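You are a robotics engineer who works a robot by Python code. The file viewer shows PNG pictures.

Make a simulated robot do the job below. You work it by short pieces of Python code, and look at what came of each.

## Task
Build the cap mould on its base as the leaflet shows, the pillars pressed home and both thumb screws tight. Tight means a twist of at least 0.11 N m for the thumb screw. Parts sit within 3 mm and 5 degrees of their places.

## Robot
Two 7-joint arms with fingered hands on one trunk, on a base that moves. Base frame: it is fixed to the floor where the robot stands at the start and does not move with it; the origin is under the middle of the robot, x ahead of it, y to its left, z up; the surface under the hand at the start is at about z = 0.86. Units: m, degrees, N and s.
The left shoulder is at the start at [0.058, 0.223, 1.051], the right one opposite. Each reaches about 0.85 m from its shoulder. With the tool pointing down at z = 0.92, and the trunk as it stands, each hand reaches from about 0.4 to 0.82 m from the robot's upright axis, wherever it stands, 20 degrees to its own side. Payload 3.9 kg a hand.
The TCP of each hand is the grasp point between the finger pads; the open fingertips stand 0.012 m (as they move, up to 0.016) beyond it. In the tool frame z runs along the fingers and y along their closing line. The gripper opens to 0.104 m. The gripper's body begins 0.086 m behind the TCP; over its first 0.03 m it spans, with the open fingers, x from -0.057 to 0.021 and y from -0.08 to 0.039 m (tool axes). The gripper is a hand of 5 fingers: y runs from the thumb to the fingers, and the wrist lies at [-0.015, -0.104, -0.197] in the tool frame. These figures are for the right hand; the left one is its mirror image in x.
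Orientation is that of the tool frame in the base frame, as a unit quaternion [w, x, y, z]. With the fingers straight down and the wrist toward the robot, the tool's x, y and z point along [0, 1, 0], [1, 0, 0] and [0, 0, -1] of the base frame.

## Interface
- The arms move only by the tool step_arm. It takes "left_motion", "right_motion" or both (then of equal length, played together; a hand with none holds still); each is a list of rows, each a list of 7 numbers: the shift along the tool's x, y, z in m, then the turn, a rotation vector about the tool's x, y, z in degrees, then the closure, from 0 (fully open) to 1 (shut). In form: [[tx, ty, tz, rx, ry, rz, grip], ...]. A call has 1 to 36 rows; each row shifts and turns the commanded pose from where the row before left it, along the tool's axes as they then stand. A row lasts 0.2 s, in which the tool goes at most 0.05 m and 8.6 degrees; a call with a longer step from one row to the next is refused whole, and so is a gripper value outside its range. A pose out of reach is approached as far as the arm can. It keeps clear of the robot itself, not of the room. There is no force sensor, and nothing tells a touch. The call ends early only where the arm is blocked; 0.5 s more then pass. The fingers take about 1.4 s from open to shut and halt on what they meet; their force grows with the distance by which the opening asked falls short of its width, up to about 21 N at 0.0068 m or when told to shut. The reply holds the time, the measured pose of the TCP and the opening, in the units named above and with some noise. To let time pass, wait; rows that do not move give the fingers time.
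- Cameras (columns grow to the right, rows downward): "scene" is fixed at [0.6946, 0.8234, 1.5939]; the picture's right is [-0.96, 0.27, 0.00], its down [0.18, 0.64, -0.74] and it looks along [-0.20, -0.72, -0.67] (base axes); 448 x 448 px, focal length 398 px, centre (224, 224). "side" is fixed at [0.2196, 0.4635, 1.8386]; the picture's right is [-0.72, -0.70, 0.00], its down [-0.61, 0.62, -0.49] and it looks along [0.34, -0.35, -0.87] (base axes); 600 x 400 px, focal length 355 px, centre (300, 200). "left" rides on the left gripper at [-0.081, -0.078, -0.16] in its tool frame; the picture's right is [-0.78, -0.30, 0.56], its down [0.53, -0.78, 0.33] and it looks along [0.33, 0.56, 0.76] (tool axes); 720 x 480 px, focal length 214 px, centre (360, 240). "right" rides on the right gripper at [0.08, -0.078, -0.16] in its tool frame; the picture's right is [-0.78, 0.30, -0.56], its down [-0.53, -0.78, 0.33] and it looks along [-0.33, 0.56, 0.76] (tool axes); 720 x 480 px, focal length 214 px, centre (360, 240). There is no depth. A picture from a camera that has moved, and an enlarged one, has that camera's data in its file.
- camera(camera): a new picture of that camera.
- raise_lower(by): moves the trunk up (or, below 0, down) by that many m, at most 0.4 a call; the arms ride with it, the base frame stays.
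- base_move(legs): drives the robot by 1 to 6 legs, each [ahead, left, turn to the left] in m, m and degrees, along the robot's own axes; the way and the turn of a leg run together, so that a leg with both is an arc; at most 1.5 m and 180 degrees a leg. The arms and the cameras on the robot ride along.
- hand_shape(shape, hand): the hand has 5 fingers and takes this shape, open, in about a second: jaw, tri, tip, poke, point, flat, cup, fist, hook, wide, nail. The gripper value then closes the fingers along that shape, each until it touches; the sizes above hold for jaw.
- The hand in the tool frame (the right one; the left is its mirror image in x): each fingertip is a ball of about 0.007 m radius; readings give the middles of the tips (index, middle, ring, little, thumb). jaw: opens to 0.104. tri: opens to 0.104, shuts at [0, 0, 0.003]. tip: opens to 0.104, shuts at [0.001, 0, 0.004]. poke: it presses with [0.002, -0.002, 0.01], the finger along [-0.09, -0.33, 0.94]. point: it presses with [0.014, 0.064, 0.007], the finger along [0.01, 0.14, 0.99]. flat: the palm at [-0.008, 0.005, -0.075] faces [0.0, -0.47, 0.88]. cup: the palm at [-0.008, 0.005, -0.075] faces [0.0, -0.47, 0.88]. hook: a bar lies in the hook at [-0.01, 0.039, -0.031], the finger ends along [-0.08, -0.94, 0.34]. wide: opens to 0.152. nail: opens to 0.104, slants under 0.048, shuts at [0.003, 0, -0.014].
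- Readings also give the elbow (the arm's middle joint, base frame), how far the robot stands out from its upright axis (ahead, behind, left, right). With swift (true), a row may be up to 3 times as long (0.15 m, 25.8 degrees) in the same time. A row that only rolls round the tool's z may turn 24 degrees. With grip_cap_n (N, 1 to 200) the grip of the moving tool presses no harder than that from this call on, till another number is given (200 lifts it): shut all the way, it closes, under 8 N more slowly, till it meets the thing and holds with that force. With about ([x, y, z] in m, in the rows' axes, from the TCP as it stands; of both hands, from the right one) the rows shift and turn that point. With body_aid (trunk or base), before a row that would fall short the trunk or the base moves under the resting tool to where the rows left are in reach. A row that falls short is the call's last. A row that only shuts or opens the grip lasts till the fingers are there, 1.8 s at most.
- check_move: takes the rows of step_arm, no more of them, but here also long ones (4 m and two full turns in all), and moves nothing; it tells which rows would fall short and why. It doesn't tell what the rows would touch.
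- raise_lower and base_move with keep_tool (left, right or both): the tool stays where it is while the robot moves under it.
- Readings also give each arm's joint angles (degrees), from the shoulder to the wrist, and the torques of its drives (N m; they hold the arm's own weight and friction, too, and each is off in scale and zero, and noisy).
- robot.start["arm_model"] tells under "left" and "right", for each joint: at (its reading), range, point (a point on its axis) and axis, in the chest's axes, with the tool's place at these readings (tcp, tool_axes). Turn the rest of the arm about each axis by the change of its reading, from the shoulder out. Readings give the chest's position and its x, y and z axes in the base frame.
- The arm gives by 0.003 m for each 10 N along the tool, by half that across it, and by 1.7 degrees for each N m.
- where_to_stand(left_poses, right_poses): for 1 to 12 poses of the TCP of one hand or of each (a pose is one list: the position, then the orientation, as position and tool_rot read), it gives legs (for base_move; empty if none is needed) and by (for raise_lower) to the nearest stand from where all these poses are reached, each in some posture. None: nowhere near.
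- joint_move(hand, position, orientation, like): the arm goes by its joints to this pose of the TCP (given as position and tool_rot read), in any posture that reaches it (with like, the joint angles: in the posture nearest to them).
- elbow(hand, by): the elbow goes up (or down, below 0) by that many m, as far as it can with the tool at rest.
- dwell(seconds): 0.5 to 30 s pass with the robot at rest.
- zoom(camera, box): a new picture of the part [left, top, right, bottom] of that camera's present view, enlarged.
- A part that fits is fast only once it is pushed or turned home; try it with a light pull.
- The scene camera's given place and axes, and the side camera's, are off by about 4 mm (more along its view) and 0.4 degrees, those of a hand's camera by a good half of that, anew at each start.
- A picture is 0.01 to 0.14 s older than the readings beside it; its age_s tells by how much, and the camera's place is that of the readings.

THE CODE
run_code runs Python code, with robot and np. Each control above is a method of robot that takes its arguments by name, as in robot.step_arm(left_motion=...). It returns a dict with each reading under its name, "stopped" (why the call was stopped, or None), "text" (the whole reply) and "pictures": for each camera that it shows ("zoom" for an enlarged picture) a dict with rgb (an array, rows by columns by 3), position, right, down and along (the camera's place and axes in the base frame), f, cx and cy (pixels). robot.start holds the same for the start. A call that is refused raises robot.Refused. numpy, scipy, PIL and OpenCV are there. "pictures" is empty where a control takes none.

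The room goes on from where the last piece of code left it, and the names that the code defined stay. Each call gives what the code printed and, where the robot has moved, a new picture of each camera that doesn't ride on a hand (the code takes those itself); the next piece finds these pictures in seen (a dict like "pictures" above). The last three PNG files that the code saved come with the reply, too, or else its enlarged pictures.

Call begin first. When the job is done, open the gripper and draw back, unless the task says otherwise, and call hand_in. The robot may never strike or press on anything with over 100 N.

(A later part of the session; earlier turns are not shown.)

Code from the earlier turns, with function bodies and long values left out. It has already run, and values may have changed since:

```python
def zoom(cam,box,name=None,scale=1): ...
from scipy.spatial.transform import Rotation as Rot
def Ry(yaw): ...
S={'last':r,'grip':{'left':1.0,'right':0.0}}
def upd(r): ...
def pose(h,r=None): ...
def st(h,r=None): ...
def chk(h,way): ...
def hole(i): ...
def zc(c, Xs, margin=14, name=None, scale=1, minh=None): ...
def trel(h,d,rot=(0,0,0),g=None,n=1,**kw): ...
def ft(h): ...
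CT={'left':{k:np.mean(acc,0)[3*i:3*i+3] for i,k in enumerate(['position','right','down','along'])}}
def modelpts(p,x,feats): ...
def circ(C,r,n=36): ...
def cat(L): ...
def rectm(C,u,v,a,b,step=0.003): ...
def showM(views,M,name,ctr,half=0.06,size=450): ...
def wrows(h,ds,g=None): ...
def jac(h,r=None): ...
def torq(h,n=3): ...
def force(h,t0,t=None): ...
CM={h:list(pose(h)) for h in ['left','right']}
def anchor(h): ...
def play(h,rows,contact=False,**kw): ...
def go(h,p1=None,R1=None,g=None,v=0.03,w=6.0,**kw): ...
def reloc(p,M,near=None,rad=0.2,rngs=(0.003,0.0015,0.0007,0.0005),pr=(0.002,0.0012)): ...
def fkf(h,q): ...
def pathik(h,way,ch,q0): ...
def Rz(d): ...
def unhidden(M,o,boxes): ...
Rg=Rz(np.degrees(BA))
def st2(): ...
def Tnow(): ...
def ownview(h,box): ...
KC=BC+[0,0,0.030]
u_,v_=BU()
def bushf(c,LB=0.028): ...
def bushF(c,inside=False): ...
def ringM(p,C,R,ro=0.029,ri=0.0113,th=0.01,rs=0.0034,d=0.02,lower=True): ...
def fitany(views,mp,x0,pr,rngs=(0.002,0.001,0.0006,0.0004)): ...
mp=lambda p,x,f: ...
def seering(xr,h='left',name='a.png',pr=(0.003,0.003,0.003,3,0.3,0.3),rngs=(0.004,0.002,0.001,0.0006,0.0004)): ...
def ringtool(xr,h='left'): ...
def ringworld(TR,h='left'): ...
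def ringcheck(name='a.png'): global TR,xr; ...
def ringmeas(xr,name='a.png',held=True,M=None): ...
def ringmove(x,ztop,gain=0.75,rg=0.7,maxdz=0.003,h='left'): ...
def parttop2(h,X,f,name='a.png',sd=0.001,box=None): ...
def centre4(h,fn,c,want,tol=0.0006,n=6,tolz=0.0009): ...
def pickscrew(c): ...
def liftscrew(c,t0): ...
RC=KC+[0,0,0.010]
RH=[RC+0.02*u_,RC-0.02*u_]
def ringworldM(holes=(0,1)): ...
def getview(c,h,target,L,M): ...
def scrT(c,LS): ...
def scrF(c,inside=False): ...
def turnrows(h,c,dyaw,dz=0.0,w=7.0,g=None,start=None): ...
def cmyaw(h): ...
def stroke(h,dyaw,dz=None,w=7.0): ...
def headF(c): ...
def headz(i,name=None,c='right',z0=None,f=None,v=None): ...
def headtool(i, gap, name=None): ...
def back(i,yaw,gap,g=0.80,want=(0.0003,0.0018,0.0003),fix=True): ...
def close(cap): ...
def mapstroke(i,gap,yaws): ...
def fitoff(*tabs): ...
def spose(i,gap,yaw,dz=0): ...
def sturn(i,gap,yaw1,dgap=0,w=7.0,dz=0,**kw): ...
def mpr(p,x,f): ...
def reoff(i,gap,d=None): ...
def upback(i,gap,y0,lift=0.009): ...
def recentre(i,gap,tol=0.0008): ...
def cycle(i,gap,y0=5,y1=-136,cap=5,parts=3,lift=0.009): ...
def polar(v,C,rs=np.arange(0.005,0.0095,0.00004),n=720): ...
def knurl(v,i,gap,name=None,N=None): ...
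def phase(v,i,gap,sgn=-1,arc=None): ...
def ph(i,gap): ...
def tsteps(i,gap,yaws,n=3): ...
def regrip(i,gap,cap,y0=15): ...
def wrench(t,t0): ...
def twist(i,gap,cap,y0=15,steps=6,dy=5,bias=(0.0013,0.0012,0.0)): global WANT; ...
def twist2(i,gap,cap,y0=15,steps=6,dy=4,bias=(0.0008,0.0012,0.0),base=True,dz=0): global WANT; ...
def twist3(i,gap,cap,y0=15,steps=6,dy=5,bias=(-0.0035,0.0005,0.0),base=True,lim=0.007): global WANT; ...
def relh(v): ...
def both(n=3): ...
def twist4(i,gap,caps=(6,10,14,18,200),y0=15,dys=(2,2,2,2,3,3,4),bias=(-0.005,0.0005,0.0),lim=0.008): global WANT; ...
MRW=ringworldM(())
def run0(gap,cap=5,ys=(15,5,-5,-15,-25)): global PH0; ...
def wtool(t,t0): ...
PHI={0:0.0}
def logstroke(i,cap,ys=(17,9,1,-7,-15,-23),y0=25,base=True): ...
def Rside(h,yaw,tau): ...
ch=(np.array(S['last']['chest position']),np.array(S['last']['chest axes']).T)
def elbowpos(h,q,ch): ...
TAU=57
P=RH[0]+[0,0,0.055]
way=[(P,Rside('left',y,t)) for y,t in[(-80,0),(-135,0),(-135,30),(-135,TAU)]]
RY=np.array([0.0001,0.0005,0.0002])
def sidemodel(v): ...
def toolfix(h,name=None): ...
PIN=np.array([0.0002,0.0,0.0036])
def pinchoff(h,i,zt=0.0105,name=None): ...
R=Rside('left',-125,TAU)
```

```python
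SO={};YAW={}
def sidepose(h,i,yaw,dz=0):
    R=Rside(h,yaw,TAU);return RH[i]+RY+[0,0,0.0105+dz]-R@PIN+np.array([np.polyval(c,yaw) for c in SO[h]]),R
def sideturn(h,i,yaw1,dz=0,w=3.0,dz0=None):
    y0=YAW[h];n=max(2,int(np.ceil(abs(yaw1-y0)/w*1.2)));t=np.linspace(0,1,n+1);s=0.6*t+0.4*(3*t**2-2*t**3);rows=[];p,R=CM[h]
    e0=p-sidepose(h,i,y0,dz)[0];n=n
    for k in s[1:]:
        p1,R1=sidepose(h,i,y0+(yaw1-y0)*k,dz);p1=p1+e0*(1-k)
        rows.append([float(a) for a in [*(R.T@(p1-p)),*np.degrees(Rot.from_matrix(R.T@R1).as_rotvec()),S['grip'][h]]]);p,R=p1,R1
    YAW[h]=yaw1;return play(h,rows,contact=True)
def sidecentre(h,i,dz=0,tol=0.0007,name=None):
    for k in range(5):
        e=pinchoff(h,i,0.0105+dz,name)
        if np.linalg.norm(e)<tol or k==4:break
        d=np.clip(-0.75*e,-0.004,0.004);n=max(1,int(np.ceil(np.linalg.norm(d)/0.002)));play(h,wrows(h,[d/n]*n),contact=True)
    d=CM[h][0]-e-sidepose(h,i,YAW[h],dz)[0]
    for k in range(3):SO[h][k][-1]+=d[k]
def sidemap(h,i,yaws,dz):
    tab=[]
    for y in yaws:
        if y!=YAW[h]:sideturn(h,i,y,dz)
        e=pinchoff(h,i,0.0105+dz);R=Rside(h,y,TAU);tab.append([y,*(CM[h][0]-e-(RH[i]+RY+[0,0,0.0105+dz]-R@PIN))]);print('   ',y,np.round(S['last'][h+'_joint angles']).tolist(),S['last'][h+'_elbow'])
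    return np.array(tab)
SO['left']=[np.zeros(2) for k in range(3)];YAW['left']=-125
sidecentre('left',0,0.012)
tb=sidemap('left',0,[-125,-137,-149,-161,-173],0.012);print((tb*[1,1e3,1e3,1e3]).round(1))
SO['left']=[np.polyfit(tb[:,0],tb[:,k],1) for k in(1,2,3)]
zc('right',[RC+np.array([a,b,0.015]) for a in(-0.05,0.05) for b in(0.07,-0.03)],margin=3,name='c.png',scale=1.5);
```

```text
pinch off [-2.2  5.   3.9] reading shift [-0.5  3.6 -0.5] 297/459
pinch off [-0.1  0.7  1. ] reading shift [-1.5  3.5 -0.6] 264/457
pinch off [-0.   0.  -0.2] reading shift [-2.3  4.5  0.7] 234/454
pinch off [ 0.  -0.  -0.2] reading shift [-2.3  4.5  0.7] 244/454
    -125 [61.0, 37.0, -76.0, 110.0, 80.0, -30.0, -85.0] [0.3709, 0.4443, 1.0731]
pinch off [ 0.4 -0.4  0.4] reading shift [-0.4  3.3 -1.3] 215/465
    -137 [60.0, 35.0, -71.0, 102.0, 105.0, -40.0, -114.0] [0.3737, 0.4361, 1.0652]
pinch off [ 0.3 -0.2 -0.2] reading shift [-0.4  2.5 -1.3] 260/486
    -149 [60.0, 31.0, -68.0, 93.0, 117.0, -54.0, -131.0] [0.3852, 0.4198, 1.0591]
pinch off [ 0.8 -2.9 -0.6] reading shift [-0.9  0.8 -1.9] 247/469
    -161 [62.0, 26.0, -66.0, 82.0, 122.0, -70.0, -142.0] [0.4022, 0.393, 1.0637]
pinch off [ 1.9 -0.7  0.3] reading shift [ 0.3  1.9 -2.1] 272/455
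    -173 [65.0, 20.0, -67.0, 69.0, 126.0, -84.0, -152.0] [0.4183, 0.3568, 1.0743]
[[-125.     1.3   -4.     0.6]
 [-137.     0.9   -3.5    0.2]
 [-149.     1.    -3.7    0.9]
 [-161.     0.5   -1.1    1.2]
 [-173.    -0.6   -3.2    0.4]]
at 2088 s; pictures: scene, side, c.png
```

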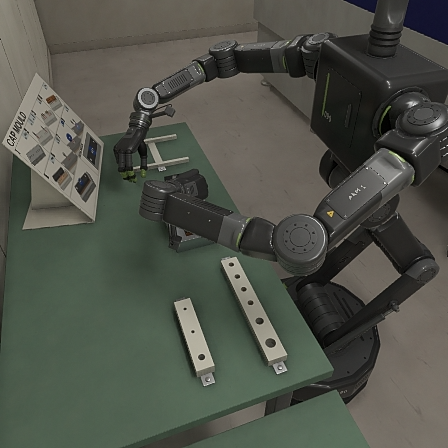

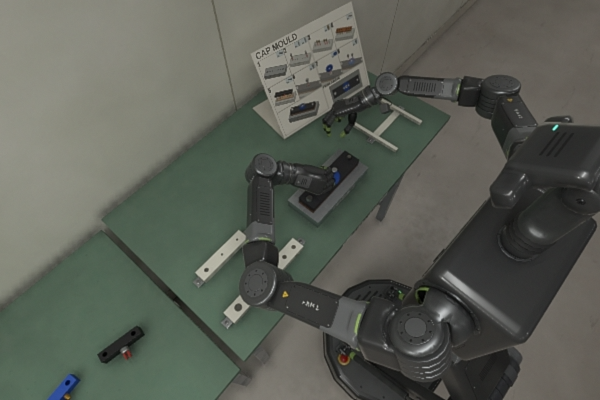

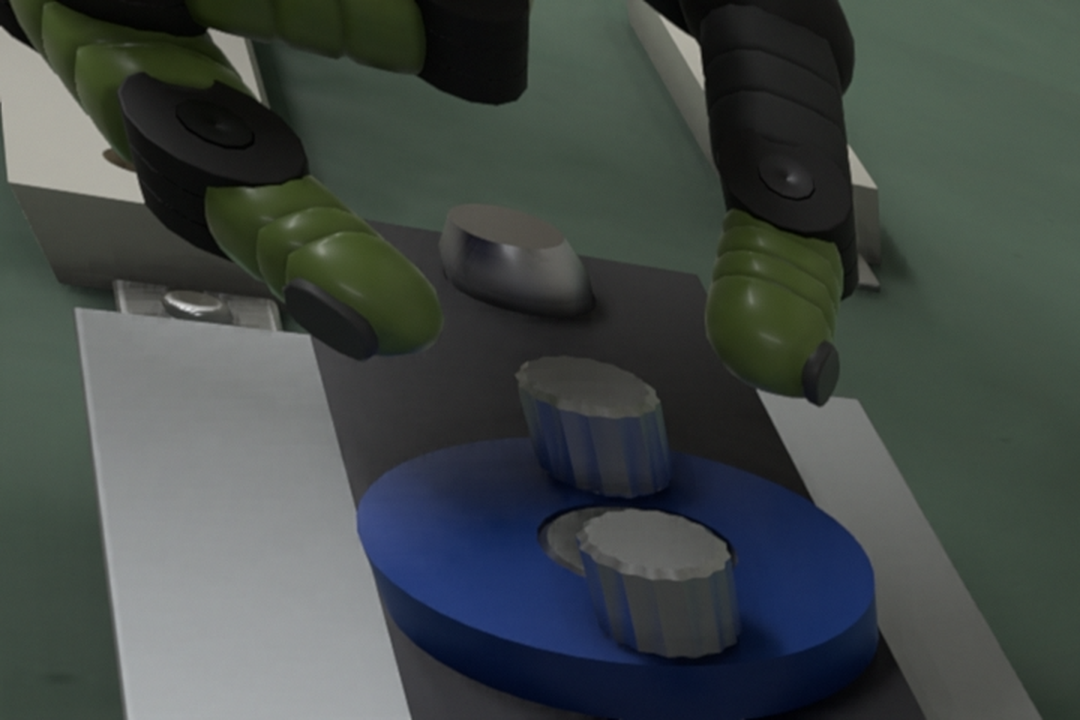

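```python
import inspect
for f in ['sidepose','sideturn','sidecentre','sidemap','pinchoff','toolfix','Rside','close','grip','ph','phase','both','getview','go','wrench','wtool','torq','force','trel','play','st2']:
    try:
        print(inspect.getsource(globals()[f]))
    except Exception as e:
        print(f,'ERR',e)
print(SO,YAW,PHI,RH,RC,TAU)
st2()
```

```text
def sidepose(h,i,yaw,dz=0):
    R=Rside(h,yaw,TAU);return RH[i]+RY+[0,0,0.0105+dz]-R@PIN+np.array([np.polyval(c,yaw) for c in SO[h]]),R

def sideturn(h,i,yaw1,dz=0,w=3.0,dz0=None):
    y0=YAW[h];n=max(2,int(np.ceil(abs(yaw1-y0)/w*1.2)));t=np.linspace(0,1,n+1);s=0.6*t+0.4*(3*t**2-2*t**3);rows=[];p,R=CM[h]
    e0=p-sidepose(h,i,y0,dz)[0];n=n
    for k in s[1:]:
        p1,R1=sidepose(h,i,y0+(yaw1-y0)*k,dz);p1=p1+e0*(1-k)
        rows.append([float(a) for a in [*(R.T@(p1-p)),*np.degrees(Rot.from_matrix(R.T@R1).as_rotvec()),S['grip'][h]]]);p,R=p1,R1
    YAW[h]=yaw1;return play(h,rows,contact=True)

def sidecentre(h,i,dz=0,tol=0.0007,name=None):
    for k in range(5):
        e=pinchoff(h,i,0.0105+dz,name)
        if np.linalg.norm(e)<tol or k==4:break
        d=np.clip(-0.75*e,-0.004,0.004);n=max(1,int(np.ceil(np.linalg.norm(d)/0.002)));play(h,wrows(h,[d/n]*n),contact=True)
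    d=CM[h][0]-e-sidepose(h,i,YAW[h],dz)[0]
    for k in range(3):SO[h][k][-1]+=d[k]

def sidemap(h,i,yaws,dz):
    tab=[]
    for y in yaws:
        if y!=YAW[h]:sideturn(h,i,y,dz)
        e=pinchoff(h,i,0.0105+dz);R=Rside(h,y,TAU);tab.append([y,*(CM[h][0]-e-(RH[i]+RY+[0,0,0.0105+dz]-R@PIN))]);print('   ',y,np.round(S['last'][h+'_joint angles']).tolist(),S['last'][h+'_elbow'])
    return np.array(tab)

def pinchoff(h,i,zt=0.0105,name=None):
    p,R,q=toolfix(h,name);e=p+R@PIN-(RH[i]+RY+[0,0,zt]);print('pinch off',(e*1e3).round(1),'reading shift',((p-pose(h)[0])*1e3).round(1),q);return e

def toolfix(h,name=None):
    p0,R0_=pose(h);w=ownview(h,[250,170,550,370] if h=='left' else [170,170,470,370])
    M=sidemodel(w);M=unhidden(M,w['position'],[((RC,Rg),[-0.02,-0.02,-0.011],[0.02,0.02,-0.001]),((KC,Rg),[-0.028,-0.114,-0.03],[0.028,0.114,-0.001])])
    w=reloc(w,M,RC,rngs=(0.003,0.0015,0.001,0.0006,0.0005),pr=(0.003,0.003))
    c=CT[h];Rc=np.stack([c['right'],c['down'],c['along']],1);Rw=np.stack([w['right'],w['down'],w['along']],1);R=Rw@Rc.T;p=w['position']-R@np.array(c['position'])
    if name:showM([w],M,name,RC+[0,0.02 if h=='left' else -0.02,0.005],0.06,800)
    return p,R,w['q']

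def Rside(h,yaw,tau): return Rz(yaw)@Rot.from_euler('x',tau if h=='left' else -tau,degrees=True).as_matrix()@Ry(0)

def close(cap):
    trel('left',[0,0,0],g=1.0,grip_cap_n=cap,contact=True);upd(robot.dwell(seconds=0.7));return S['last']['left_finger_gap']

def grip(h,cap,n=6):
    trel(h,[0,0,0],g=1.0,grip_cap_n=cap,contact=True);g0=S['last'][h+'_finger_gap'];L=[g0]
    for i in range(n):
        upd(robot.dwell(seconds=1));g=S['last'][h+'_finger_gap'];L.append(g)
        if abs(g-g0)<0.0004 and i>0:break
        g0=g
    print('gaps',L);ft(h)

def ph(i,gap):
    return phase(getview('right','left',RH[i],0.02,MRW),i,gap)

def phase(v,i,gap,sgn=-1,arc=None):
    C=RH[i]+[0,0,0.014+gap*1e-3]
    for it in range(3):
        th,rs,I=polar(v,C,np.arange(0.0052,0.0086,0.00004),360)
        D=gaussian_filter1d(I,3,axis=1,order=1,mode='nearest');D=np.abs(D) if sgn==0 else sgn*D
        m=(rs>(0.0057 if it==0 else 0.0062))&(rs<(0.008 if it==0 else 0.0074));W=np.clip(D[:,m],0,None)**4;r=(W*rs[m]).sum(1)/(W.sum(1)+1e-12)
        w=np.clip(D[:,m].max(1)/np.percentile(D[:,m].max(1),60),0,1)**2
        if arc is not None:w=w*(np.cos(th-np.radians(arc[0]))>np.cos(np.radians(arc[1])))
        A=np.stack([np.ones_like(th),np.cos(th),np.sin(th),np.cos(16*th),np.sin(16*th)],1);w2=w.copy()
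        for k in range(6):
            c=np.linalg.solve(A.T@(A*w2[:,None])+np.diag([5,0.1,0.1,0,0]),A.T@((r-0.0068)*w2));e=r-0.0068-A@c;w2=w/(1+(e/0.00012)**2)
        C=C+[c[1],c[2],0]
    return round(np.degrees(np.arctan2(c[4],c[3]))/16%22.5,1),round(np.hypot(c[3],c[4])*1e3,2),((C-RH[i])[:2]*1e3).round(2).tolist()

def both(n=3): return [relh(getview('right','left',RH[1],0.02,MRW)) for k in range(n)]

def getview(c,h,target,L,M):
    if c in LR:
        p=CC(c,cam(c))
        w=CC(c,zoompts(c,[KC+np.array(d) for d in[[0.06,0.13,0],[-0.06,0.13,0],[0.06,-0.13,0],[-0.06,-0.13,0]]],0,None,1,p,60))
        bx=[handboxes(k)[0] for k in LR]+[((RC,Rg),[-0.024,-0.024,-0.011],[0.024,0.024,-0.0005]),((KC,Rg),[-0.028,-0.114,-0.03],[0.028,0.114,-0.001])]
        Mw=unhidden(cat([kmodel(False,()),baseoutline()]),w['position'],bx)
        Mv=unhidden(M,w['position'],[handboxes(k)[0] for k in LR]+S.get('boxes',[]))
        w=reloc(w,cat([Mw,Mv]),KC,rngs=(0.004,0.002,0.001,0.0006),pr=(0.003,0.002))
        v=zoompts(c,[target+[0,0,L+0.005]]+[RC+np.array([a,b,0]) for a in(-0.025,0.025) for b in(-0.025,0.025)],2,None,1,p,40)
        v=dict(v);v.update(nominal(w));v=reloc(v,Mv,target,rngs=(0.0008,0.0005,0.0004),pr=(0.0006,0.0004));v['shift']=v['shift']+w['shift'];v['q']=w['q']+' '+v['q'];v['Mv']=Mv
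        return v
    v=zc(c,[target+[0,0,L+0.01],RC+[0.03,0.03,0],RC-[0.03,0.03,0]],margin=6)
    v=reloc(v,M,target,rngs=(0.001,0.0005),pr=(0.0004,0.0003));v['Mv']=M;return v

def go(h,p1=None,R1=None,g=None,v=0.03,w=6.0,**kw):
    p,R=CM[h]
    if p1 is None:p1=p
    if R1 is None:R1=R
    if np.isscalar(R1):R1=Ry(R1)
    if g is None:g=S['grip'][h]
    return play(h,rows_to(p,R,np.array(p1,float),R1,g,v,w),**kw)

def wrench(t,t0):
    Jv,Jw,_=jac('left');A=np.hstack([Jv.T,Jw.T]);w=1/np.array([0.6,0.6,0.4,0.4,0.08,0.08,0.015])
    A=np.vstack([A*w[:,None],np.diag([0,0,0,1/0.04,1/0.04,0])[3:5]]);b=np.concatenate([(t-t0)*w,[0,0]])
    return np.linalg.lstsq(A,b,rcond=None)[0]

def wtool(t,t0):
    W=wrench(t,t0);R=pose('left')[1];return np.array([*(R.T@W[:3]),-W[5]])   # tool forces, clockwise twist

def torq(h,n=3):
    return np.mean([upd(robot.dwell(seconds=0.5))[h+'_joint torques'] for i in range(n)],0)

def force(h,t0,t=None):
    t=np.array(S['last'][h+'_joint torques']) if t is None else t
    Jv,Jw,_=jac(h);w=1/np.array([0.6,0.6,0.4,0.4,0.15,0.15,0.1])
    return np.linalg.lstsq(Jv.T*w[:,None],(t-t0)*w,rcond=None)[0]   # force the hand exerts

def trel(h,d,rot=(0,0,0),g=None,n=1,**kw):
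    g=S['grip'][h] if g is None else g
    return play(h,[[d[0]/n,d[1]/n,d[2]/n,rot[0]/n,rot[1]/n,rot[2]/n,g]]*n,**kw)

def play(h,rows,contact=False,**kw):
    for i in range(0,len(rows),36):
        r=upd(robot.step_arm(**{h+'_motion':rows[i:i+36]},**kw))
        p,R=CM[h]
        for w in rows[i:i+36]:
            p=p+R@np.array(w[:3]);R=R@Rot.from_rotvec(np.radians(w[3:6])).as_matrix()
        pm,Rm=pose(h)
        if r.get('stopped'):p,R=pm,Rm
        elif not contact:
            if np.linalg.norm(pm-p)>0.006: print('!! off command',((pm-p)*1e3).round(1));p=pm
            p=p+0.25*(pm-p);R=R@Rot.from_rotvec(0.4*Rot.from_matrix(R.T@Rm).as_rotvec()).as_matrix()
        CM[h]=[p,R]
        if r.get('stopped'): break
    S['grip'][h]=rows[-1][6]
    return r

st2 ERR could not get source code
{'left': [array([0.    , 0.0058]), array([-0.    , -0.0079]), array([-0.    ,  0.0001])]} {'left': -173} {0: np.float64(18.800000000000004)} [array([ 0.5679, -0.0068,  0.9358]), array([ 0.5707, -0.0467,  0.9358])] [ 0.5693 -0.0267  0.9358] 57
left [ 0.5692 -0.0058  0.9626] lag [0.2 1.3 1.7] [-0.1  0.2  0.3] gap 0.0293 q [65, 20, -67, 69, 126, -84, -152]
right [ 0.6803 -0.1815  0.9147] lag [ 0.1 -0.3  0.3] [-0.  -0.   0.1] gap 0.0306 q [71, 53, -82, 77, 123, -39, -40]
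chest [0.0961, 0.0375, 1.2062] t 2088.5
at 2088 s; pictures: none, as the robot has not moved
```

```python
r=sideturn('left',0,-125,dz=0.012);print(r.get('stopped'));st2()
e=pinchoff('left',0,0.0105+0.012,'a.png')
print(ph(0,-0.15))
from PIL import Image
v=zc('right',[RH[0]+[0,0,0.04],RC+[0.03,0.05,0],RC-[0.03,0.03,0]],margin=10)
Image.fromarray(v['rgb']).save('b.png')
```

```text
None
left [ 0.5672 -0.0073  0.9602] lag [ 0.3  1.1 -0.7] [ 0.2  0.2 -0.1] gap 0.0293 q [64, 37, -79, 110, 81, -28, -84]
right [ 0.6802 -0.1813  0.9149] lag [ 0.  -0.1  0.5] [-0.  -0.   0.1] gap 0.0306 q [71, 53, -82, 77, 123, -39, -40]
chest [0.096, 0.0396, 1.2043] t 2092.9
pinch off [0.3 0.9 0.4] reading shift [-1.4  3.7  0.5] 281/456
(np.float64(15.9), np.float64(0.15), [0.01, -0.05])
at 2093 s; pictures: scene, side, a.png, b.png
```

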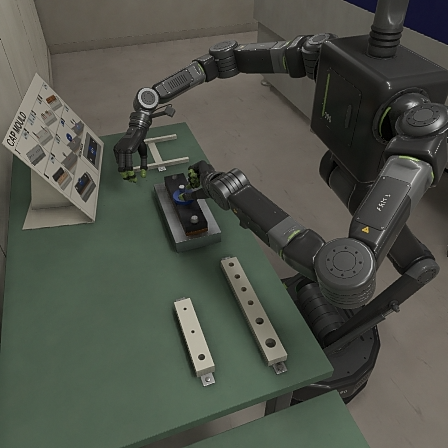

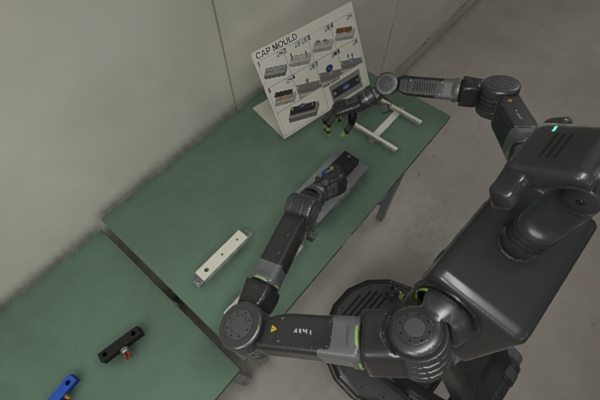

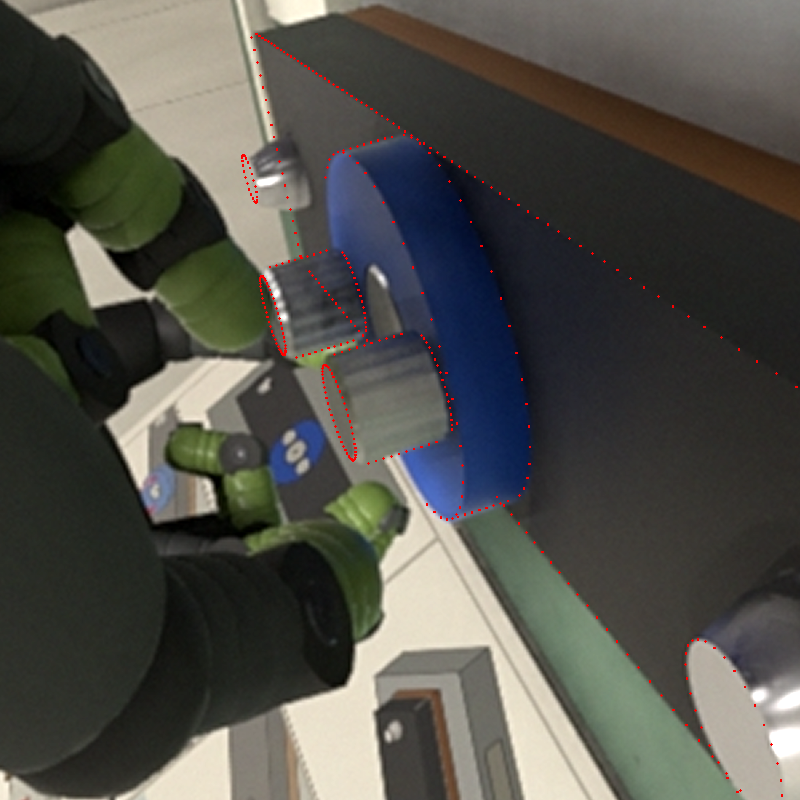

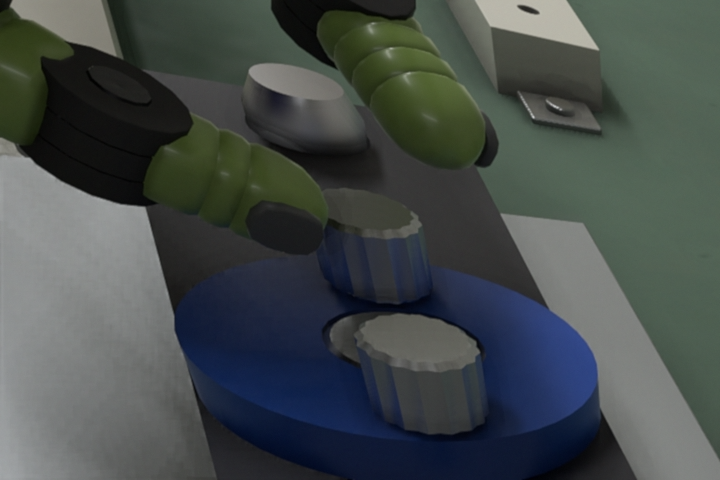

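```python
t00=torq('left',2)
go('left',*sidepose('left',0,-125,0.006),v=0.003,contact=True);upd(robot.dwell(seconds=0.5));print(force('left',t00).round(1))
sidecentre('left',0,0.006)
go('left',*sidepose('left',0,-125,0.0),v=0.002,contact=True);upd(robot.dwell(seconds=0.5));print(force('left',t00).round(1))
sidecentre('left',0,0.0,name='a.png')
st2();ft('left')
print(ph(0,-0.15))
v=zc('right',[RH[0]+[0,0,0.04],RC+[0.03,0.05,0],RC-[0.03,0.03,0]],margin=10)
Image.fromarray(v['rgb']).save('b.png')
```

```text
[-0.3  0.3  0.2]
pinch off [ 0.4  0.4 -0.9] reading shift [-0.7  4.2 -0.9] 233/451
pinch off [ 0.5 -0.   0.2] reading shift [-1.1  3.7 -1.3] 229/451
[-0.5  0.5  0.4]
pinch off [ 0.  -0.   0.1] reading shift [-0.5  3.6 -0.6] 239/446
left [ 0.566  -0.0081  0.9491] lag [-0.2  0.6 -0.2] [ 0.2  0.2 -0.1] gap 0.0293 q [63, 37, -80, 109, 81, -27, -85]
right [ 0.6802 -0.1814  0.9149] lag [ 0.  -0.2  0.5] [-0.  -0.   0.1] gap 0.0306 q [71, 53, -82, 77, 123, -39, -40]
chest [0.096, 0.0396, 1.2043] t 2097.6
gap 0.0293 [[-0.3, 21.3, 3.9], [8.8, -4.2, -47.2], [0.7, -21.7, 3.2]] t 2097.6
(np.float64(17.1), np.float64(0.03), [-0.19, 0.14])
at 2098 s; pictures: scene, side, a.png, b.png
```

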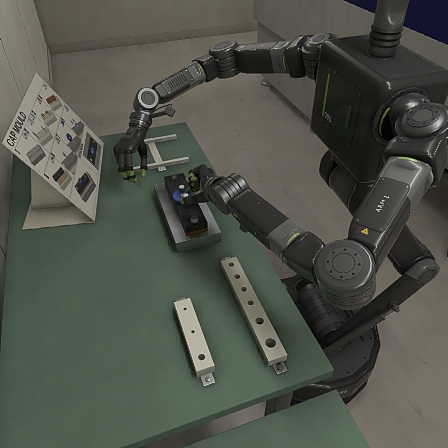

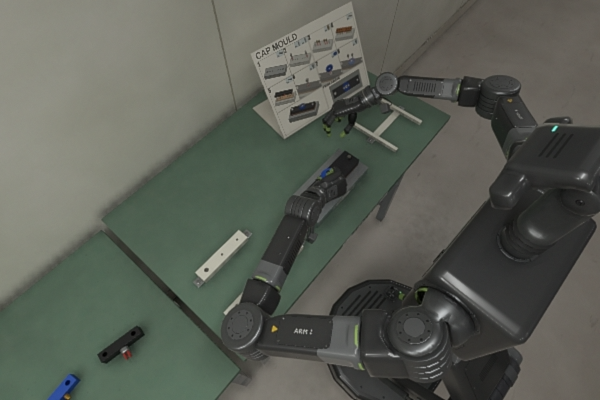

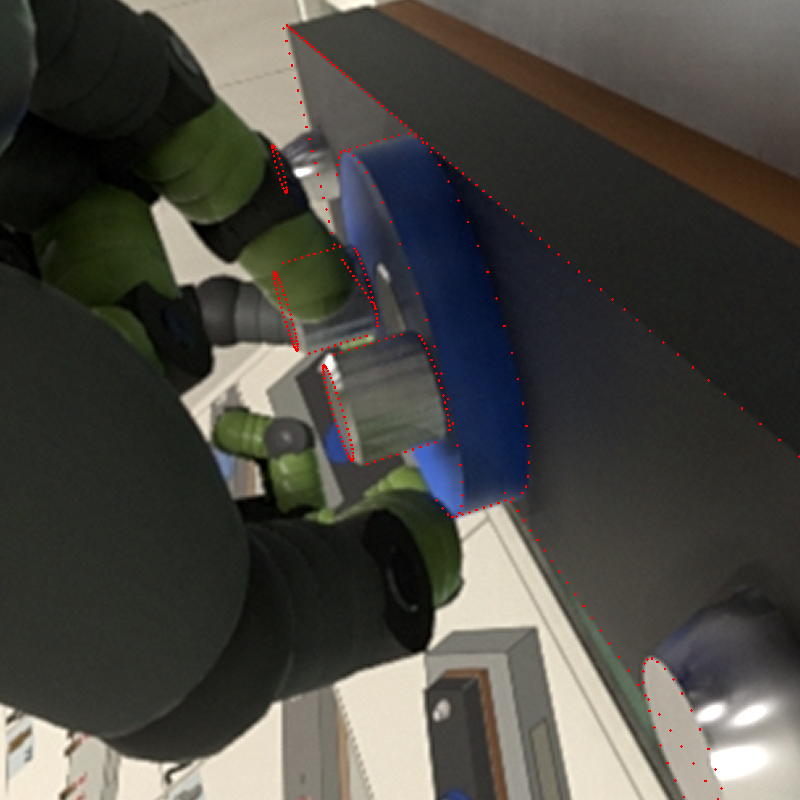

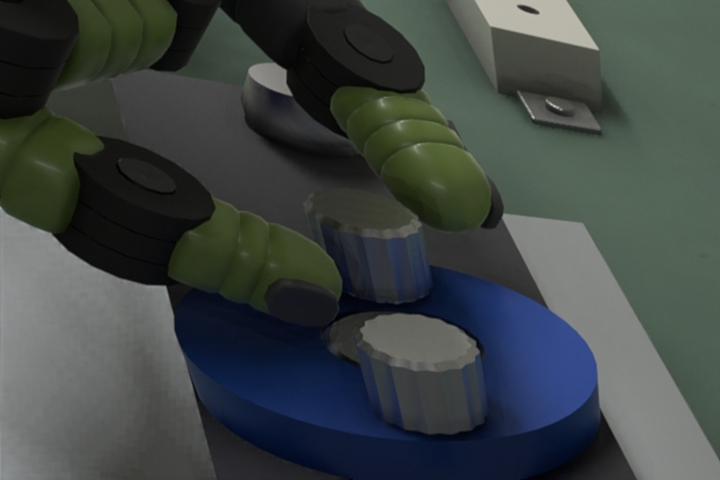

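```python
from scipy.ndimage import map_coordinates, gaussian_filter1d
def proj_(v,P):
    d=np.asarray(P)-v['position'];z=d@np.array(v['along'])
    return np.stack([v['cx']+v['f']*(d@np.array(v['right']))/z,v['cy']+v['f']*(d@np.array(v['down']))/z],-1)
def unwrap(v,i,half=75,r=0.0078,z0=-0.002,z1=0.017,nz=95,na=450):
    C=RH[i];a0=np.arctan2(v['position'][1]-C[1],v['position'][0]-C[0]);th=a0+np.radians(np.linspace(-half,half,na));zs=np.linspace(z1,z0,nz)
    P=C+np.stack([r*np.cos(th)[None,:]+0*zs[:,None],r*np.sin(th)[None,:]+0*zs[:,None],zs[:,None]+0*th[None,:]],-1)
    uv=proj_(v,P);img=np.stack([map_coordinates(v['rgb'][...,k].astype(float),[uv[...,1],uv[...,0]],order=1) for k in range(3)],-1)
    return th,zs,img
def stripe(v,i,zr=(0.003,0.011),arc=(-45,45)):
    th,zs,img=unwrap(v,i);a0=th[len(th)//2];m=(zs>zr[0])&(zs<zr[1]);L=np.log(img[m].mean(0)+10)
    L=L-gaussian_filter1d(L,30,axis=0,mode='nearest');d=np.degrees(th-a0);w=np.clip(np.cos((d-np.mean(arc))/(arc[1]-arc[0])*np.pi),0,None)*((d>arc[0])&(d<arc[1]))
    out=[]
    for k in (0,2):
        c=(w*L[:,k]*np.exp(16j*th)).sum()/w.sum();out.append((round(np.degrees(np.angle(c))/16%22.5,1),round(abs(c),3)))
    return out
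UW=[]
def look(i=0,c='right',h='left',tag=''):
    v=getview(c,h,RH[i],0.02,MRW);a0=np.degrees(np.arctan2(v['position'][1]-RH[i][1],v['position'][0]-RH[i][0]))
    UW.append(unwrap(v,i)[2]);S['v']=v
    try:p=phase(v,i,-0.15,arc=(a0,70))
    except Exception as e:p=None
    print(tag,'rim',p and (float(p[0]),float(p[1])),'stripe',[(float(a),float(b)) for a,b in stripe(v,i)]);return v
def showUW(name='c.png',n=10):
    A=np.vstack([np.pad(u,((0,3),(0,0),(0,0))) for u in UW[-n:]]);A=np.clip(A*1.8,0,255).astype(np.uint8);Image.fromarray(A).resize((A.shape[1]*2,A.shape[0]*1)).save(name)
for k in range(3):look()
t0=torq('left',3)
print(close(6));ft('left');t1=torq('left',3);print(wtool(t1,t0).round(3))
v=look();showUW()
v=zc('right',[RH[0]+[0,0,0.04],RC+[0.03,0.05,0],RC-[0.03,0.03,0]],margin=10)
Image.fromarray(v['rgb']).save('b.png')
pinchoff('left',0,0.0105,'a.png')
```

```text
rim (9.0, 0.18) stripe [(19.6, 0.024), (19.4, 0.025)]
 rim (9.3, 0.18) stripe [(19.5, 0.024), (19.4, 0.025)]
 rim (9.3, 0.19) stripe [(19.4, 0.024), (19.4, 0.025)]
0.0119
gap 0.0119 [[-0.8, 11.9, 4.1], [8.4, -3.3, -57.7], [-0.2, -14.0, 3.2]] t 2101.6
[ 0.012  0.902 -0.679  0.007]
 rim (19.5, 0.03) stripe [(15.5, 0.027), (17.8, 0.035)]
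pinch off [ 0.3 -0.1  0.1] reading shift [-0.6  3.5 -0.6] 211/446
at 2103 s; pictures: scene, side, c.png, b.png, a.png
```

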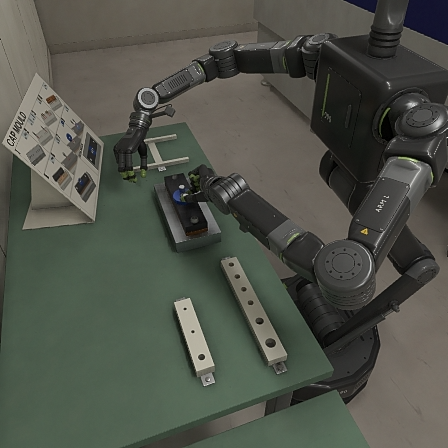

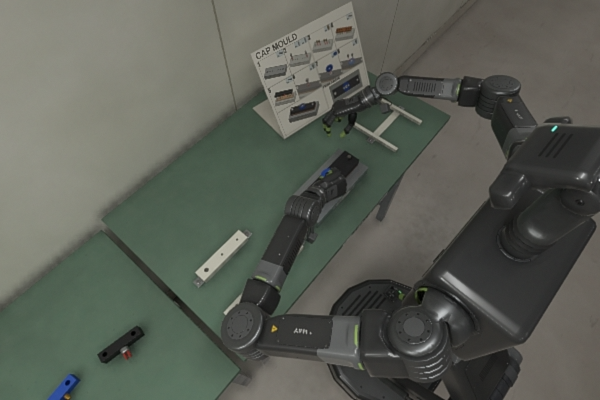

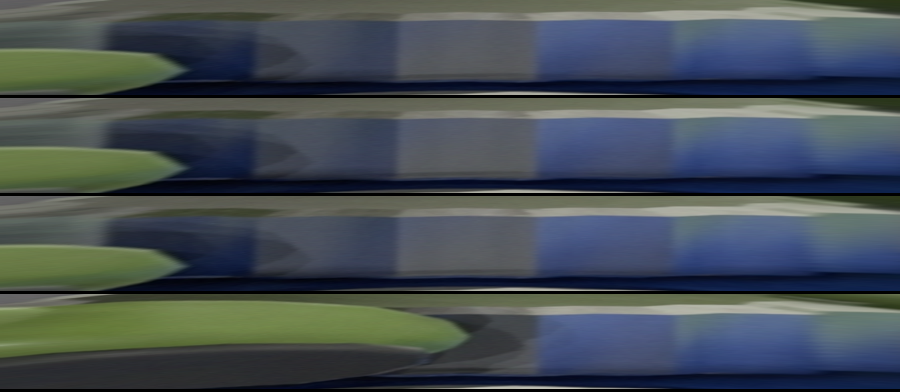

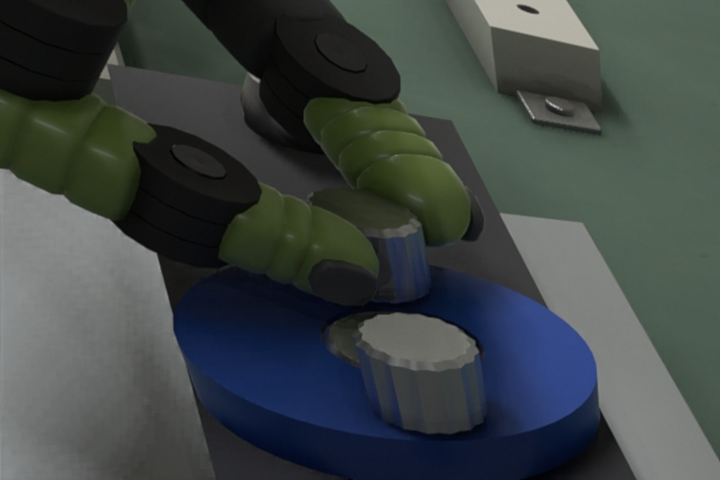

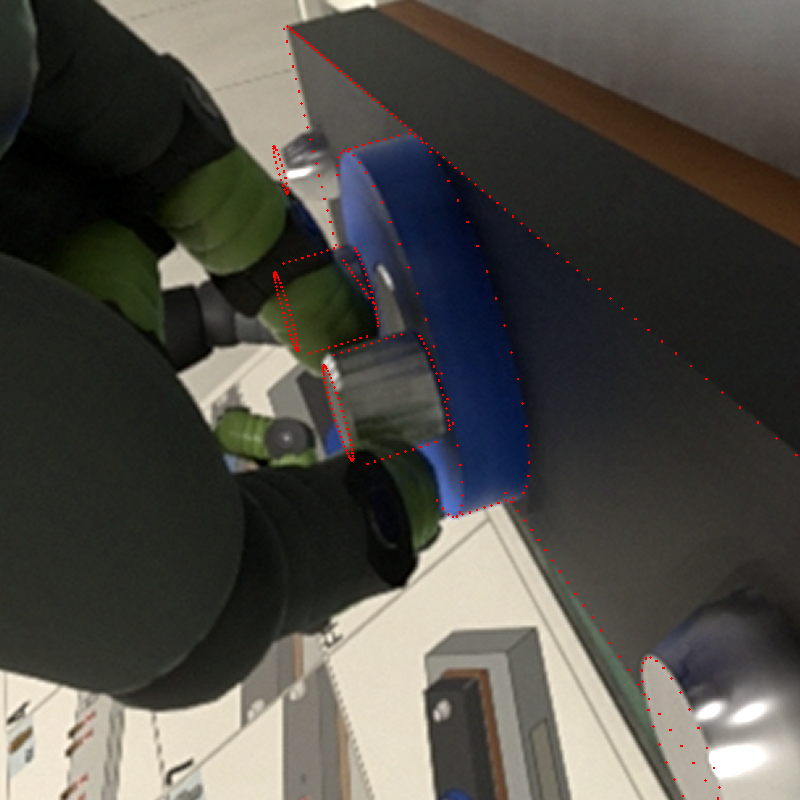

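```python
def ridge(v,i,zr=(0.003,0.011),half=62):
    th,zs,img=unwrap(v,i);a0=th[len(th)//2];m=(zs>zr[0])&(zs<zr[1]);I=img[m]
    green=(I[...,1]>I[...,2]*1.35)&(I[...,1]>I[...,0]*1.1);occ=gaussian_filter1d(green.mean(0),12)>0.03
    L=np.log(I.mean(0)+15);G=np.linalg.norm(gaussian_filter1d(L,2.5,axis=0,order=1,mode='nearest'),axis=1)
    d=np.degrees(th-a0);w=(np.abs(d)<half)&~occ;G=np.minimum(G,np.percentile(G[w],95))**2 if w.sum()>10 else G
    c=(w*(G-G[w].mean())*np.exp(16j*th)).sum()/((w*G).sum()+1e-12)
    return round(float(np.degrees(np.angle(c))/16%22.5),1),round(float(abs(c)),2),int(w.sum()/3)
def look(i=0,c='right',h='left',tag=''):
    v=getview(c,h,RH[i],0.02,MRW);UW.append(unwrap(v,i)[2]);S['v']=v;r=ridge(v,i);print(tag,'ridge',r);return r
look()
for cap in (10,15,200):
    print(cap,close(cap));ft('left');t1=torq('left',2);print(wtool(t1,t0).round(3));look()
upd(robot.dwell(seconds=2));ft('left')
showUW()
v=zc('right',[RH[0]+[0,0,0.04],RC+[0.03,0.05,0],RC-[0.03,0.03,0]],margin=10)
Image.fromarray(v['rgb']).save('b.png')
```

```text
ridge (13.2, 0.63, 54)
10 0.0112
gap 0.0112 [[-1.3, 10.8, 4.2], [8.0, -2.2, -59.3], [-0.2, -14.0, 3.2]] t 2104.5
[-0.332  1.149 -1.462  0.001]
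 ridge (14.1, 0.68, 50)
15 0.0099
gap 0.0099 [[-6.8, 10.2, 4.3], [8.0, -2.2, -59.3], [-1.6, -13.8, 3.7]] t 2106.9
[-4.642  0.341  0.146  0.139]
 ridge (13.9, 0.58, 60)
200 0.009
gap 0.009 [[-1.1, 10.9, 4.4], [8.0, -2.2, -59.3], [-1.3, -13.2, 3.2]] t 2109.3
[-1.328  1.801 -1.413 -0.095]
 ridge (16.1, 0.35, 45)
gap 0.0091 [[-1.1, 10.9, 4.4], [8.0, -2.2, -59.3], [-1.3, -13.2, 3.2]] t 2112.3
at 2112 s; pictures: scene, side, c.png, b.png
```

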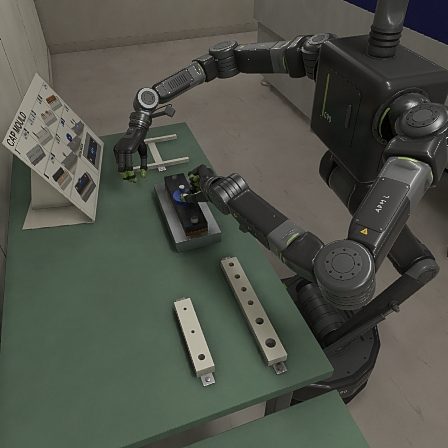

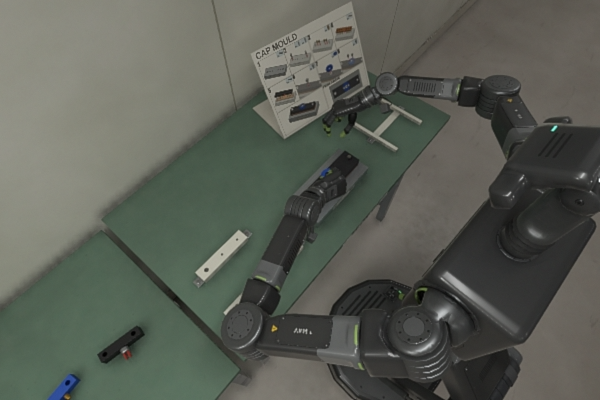

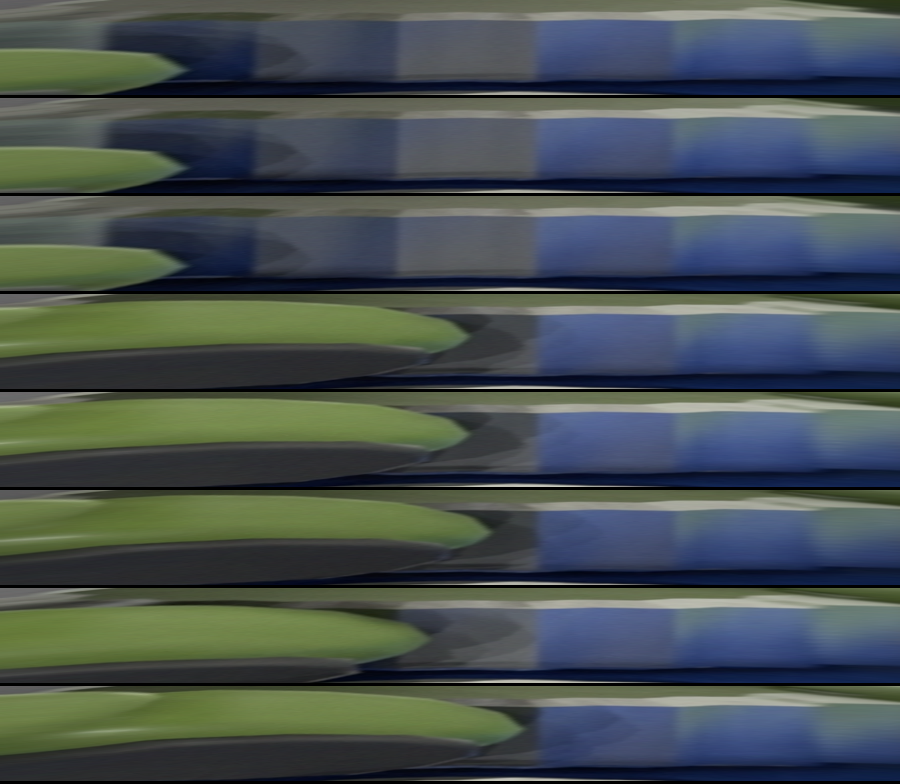

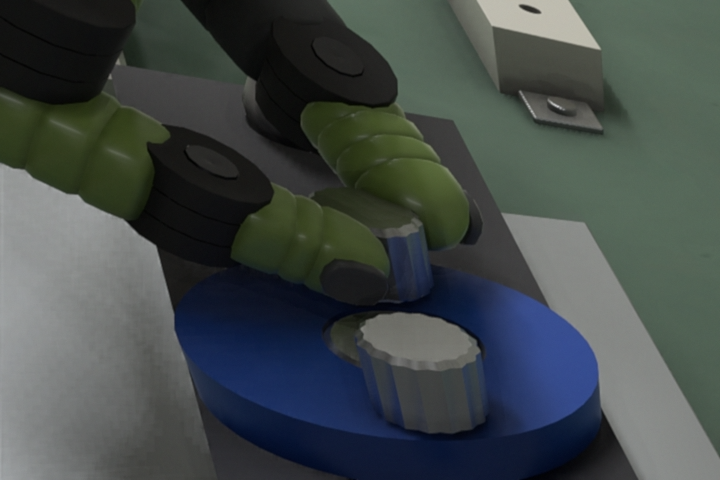

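```python
UW.clear();look()
for y in (-131,-137,-143,-149):
    sideturn('left',0,y);t1=torq('left',1);print(y,wtool(t1,t0).round(3));ft('left');look()
    if S['last']['left_finger_gap']<0.006:break
showUW()
v=zc('right',[RH[0]+[0,0,0.04],RC+[0.03,0.05,0],RC-[0.03,0.03,0]],margin=10)
Image.fromarray(v['rgb']).save('b.png')
```

```text
ridge (15.9, 0.34, 44)
-131 [-1.962  2.107 -3.284  0.045]
gap 0.0091 [[-1.1, 10.9, 4.4], [8.0, -2.2, -59.3], [-1.3, -13.2, 3.2]] t 2113.9
 ridge (13.5, 0.45, 56)
-137 [-0.391  3.129 -6.011  0.055]
gap 0.0092 [[-1.1, 10.9, 4.4], [8.0, -2.2, -59.3], [-1.3, -13.2, 3.2]] t 2115.2
 ridge (15.8, 0.44, 63)
-143 [-1.201  4.234 -4.598  0.203]
gap 0.0098 [[-2.7, 10.5, 3.7], [8.0, -2.2, -59.3], [-1.1, -12.4, 2.6]] t 2116.6
 ridge (14.6, 0.53, 69)
-149 [ 0.047  5.427 -6.706  0.151]
gap 0.0096 [[-0.3, 11.7, 3.1], [8.0, -2.2, -59.3], [-1.0, -12.3, 3.0]] t 2118.2
 ridge (8.4, 0.62, 75)
at 2118 s; pictures: scene, side, c.png, b.png
```

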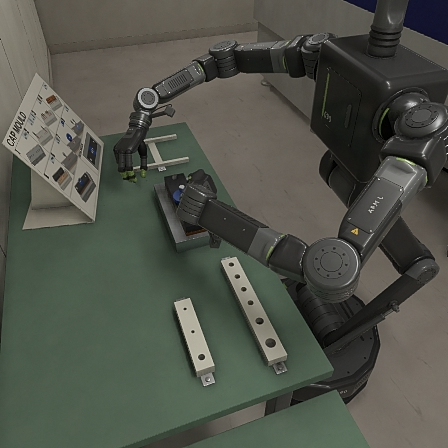

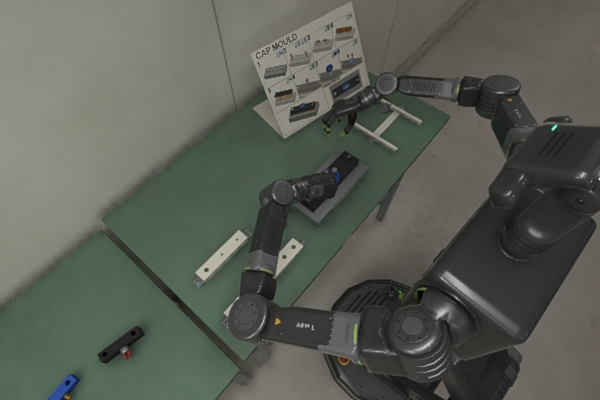

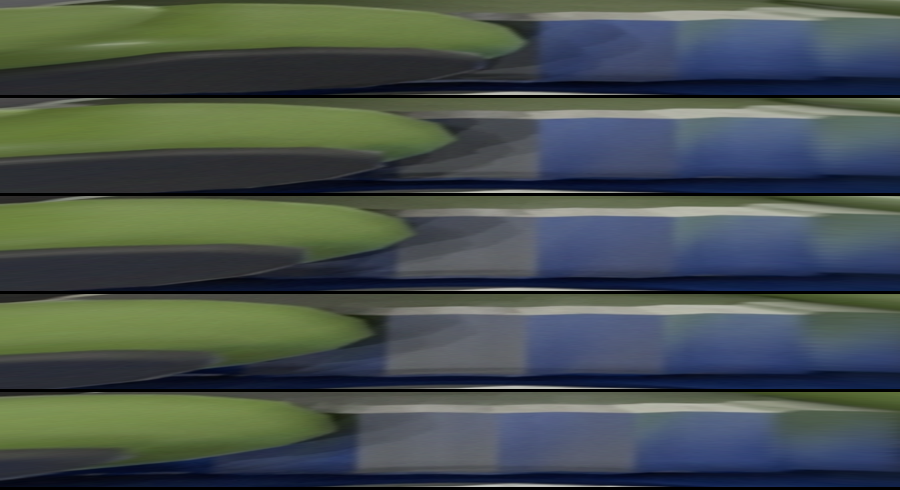

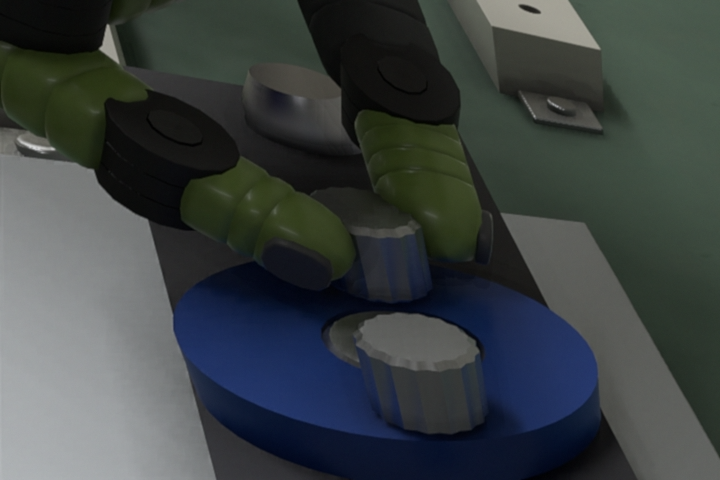

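```python
for y in (-155,-161,-167,-173):
    sideturn('left',0,y);t1=torq('left',2);print(y,wtool(t1,t0).round(3));ft('left');look()
    if S['last']['left_finger_gap']<0.006:break
showUW()
v=zc('right',[RH[0]+[0,0,0.04],RC+[0.03,0.05,0],RC-[0.03,0.03,0]],margin=10)
Image.fromarray(v['rgb']).save('b.png')
```

```text
-155 [ 1.056  5.757 -7.594  0.212]
gap 0.0099 [[-0.3, 11.7, 3.1], [8.0, -2.2, -59.3], [-0.7, -11.9, 1.7]] t 2120.2
 ridge (3.2, 0.71, 81)
-161 [ 2.003  6.456 -7.644  0.226]
gap 0.0099 [[-0.3, 11.7, 3.1], [8.0, -2.2, -59.3], [-0.7, -11.9, 1.7]] t 2122.1
 ridge (21.0, 0.76, 87)
-167 [ 2.172  7.164 -7.537  0.242]
gap 0.009 [[-0.3, 11.7, 3.1], [8.0, -2.2, -59.3], [-0.7, -11.9, 1.7]] t 2124.0
 ridge (15.9, 0.73, 91)
-173 [ 2.551  7.532 -7.114  0.256]
gap 0.0091 [[-0.3, 11.7, 3.1], [8.0, -2.2, -59.3], [0.2, -12.1, 2.7]] t 2126.0
 ridge (10.4, 0.75, 92)
at 2126 s; pictures: scene, side, c.png, b.png
```

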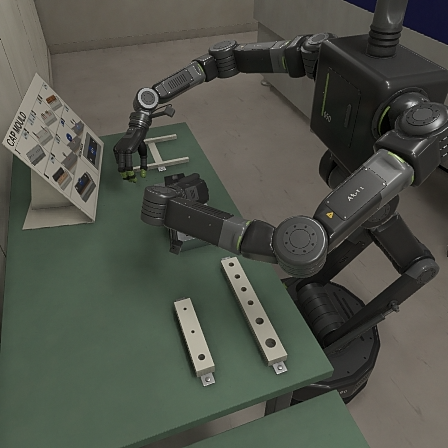

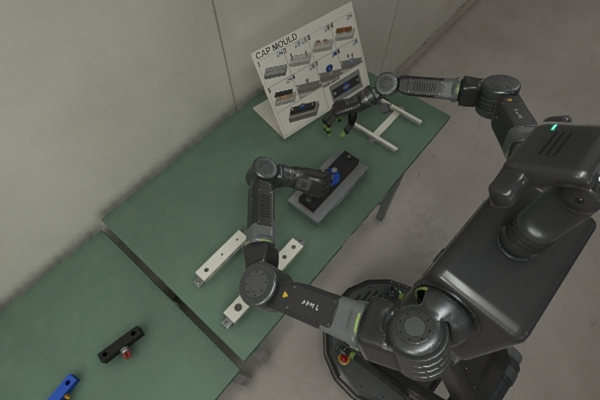

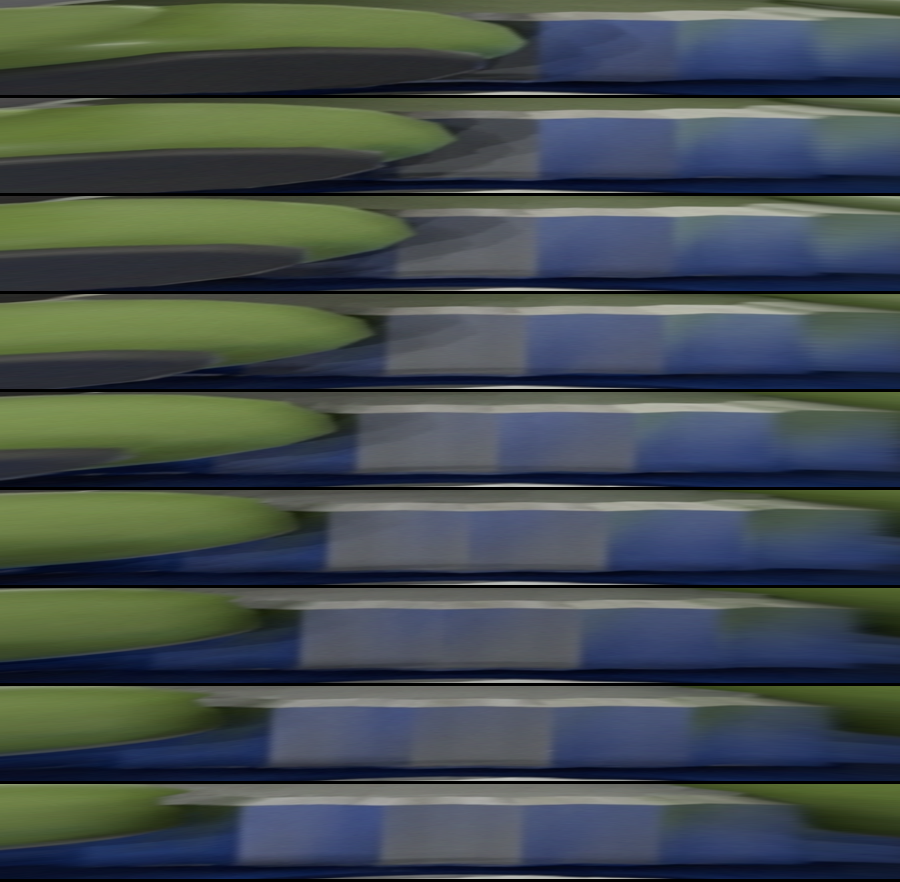

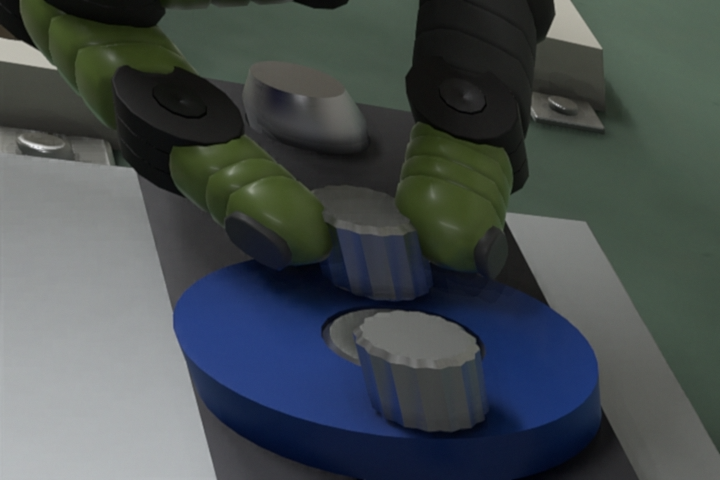

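```python
tl=torq('left',8);pl=pose('left')
trel('left',[0,0,0],g=0.72,contact=True);upd(robot.dwell(seconds=0.5));tu=torq('left',8);pu=pose('left')
print((tl-tu).round(3));print(wtool(tl,tu).round(3));print(((pu[0]-pl[0])*1e3).round(1),np.degrees(Rot.from_matrix(pu[1]@pl[1].T).as_rotvec()).round(2))
look();ft('left')
Jv,Jw,_=jac('left');print(Jw.round(2));print(Jv.round(3))
pinchoff('left',0,0.0105,'a.png')
```

```text
[-0.129 -0.793 -0.104  1.389  0.585 -0.996 -0.073]
[ 0.822  3.546 -2.381  0.249]
[-3.1  1.  -0.5] [ 0.17 -0.29 -0.39]
 ridge (10.5, 0.61, 123)
gap 0.0296 [[0.0, 21.6, 4.0], [8.8, -3.5, -47.8], [-0.4, -23.2, 2.7]] t 2136.4
[[ 0.    0.45 -0.84 -0.3  -0.73 -0.31  0.52]
 [-1.   -0.   -0.35 -0.35  0.68 -0.31  0.74]
 [-0.    0.9   0.42 -0.89 -0.02  0.9   0.43]]
[[ 0.255  0.238  0.2   -0.28  -0.085  0.188 -0.015]
 [-0.     0.501 -0.034 -0.168 -0.086 -0.114  0.025]
 [ 0.431 -0.118  0.373  0.159  0.181  0.027 -0.025]]
pinch off [-0.2  0.1  0.9] reading shift [ 1.6  2.8 -0. ] 220/455
at 2136 s; pictures: scene, side, a.png
```

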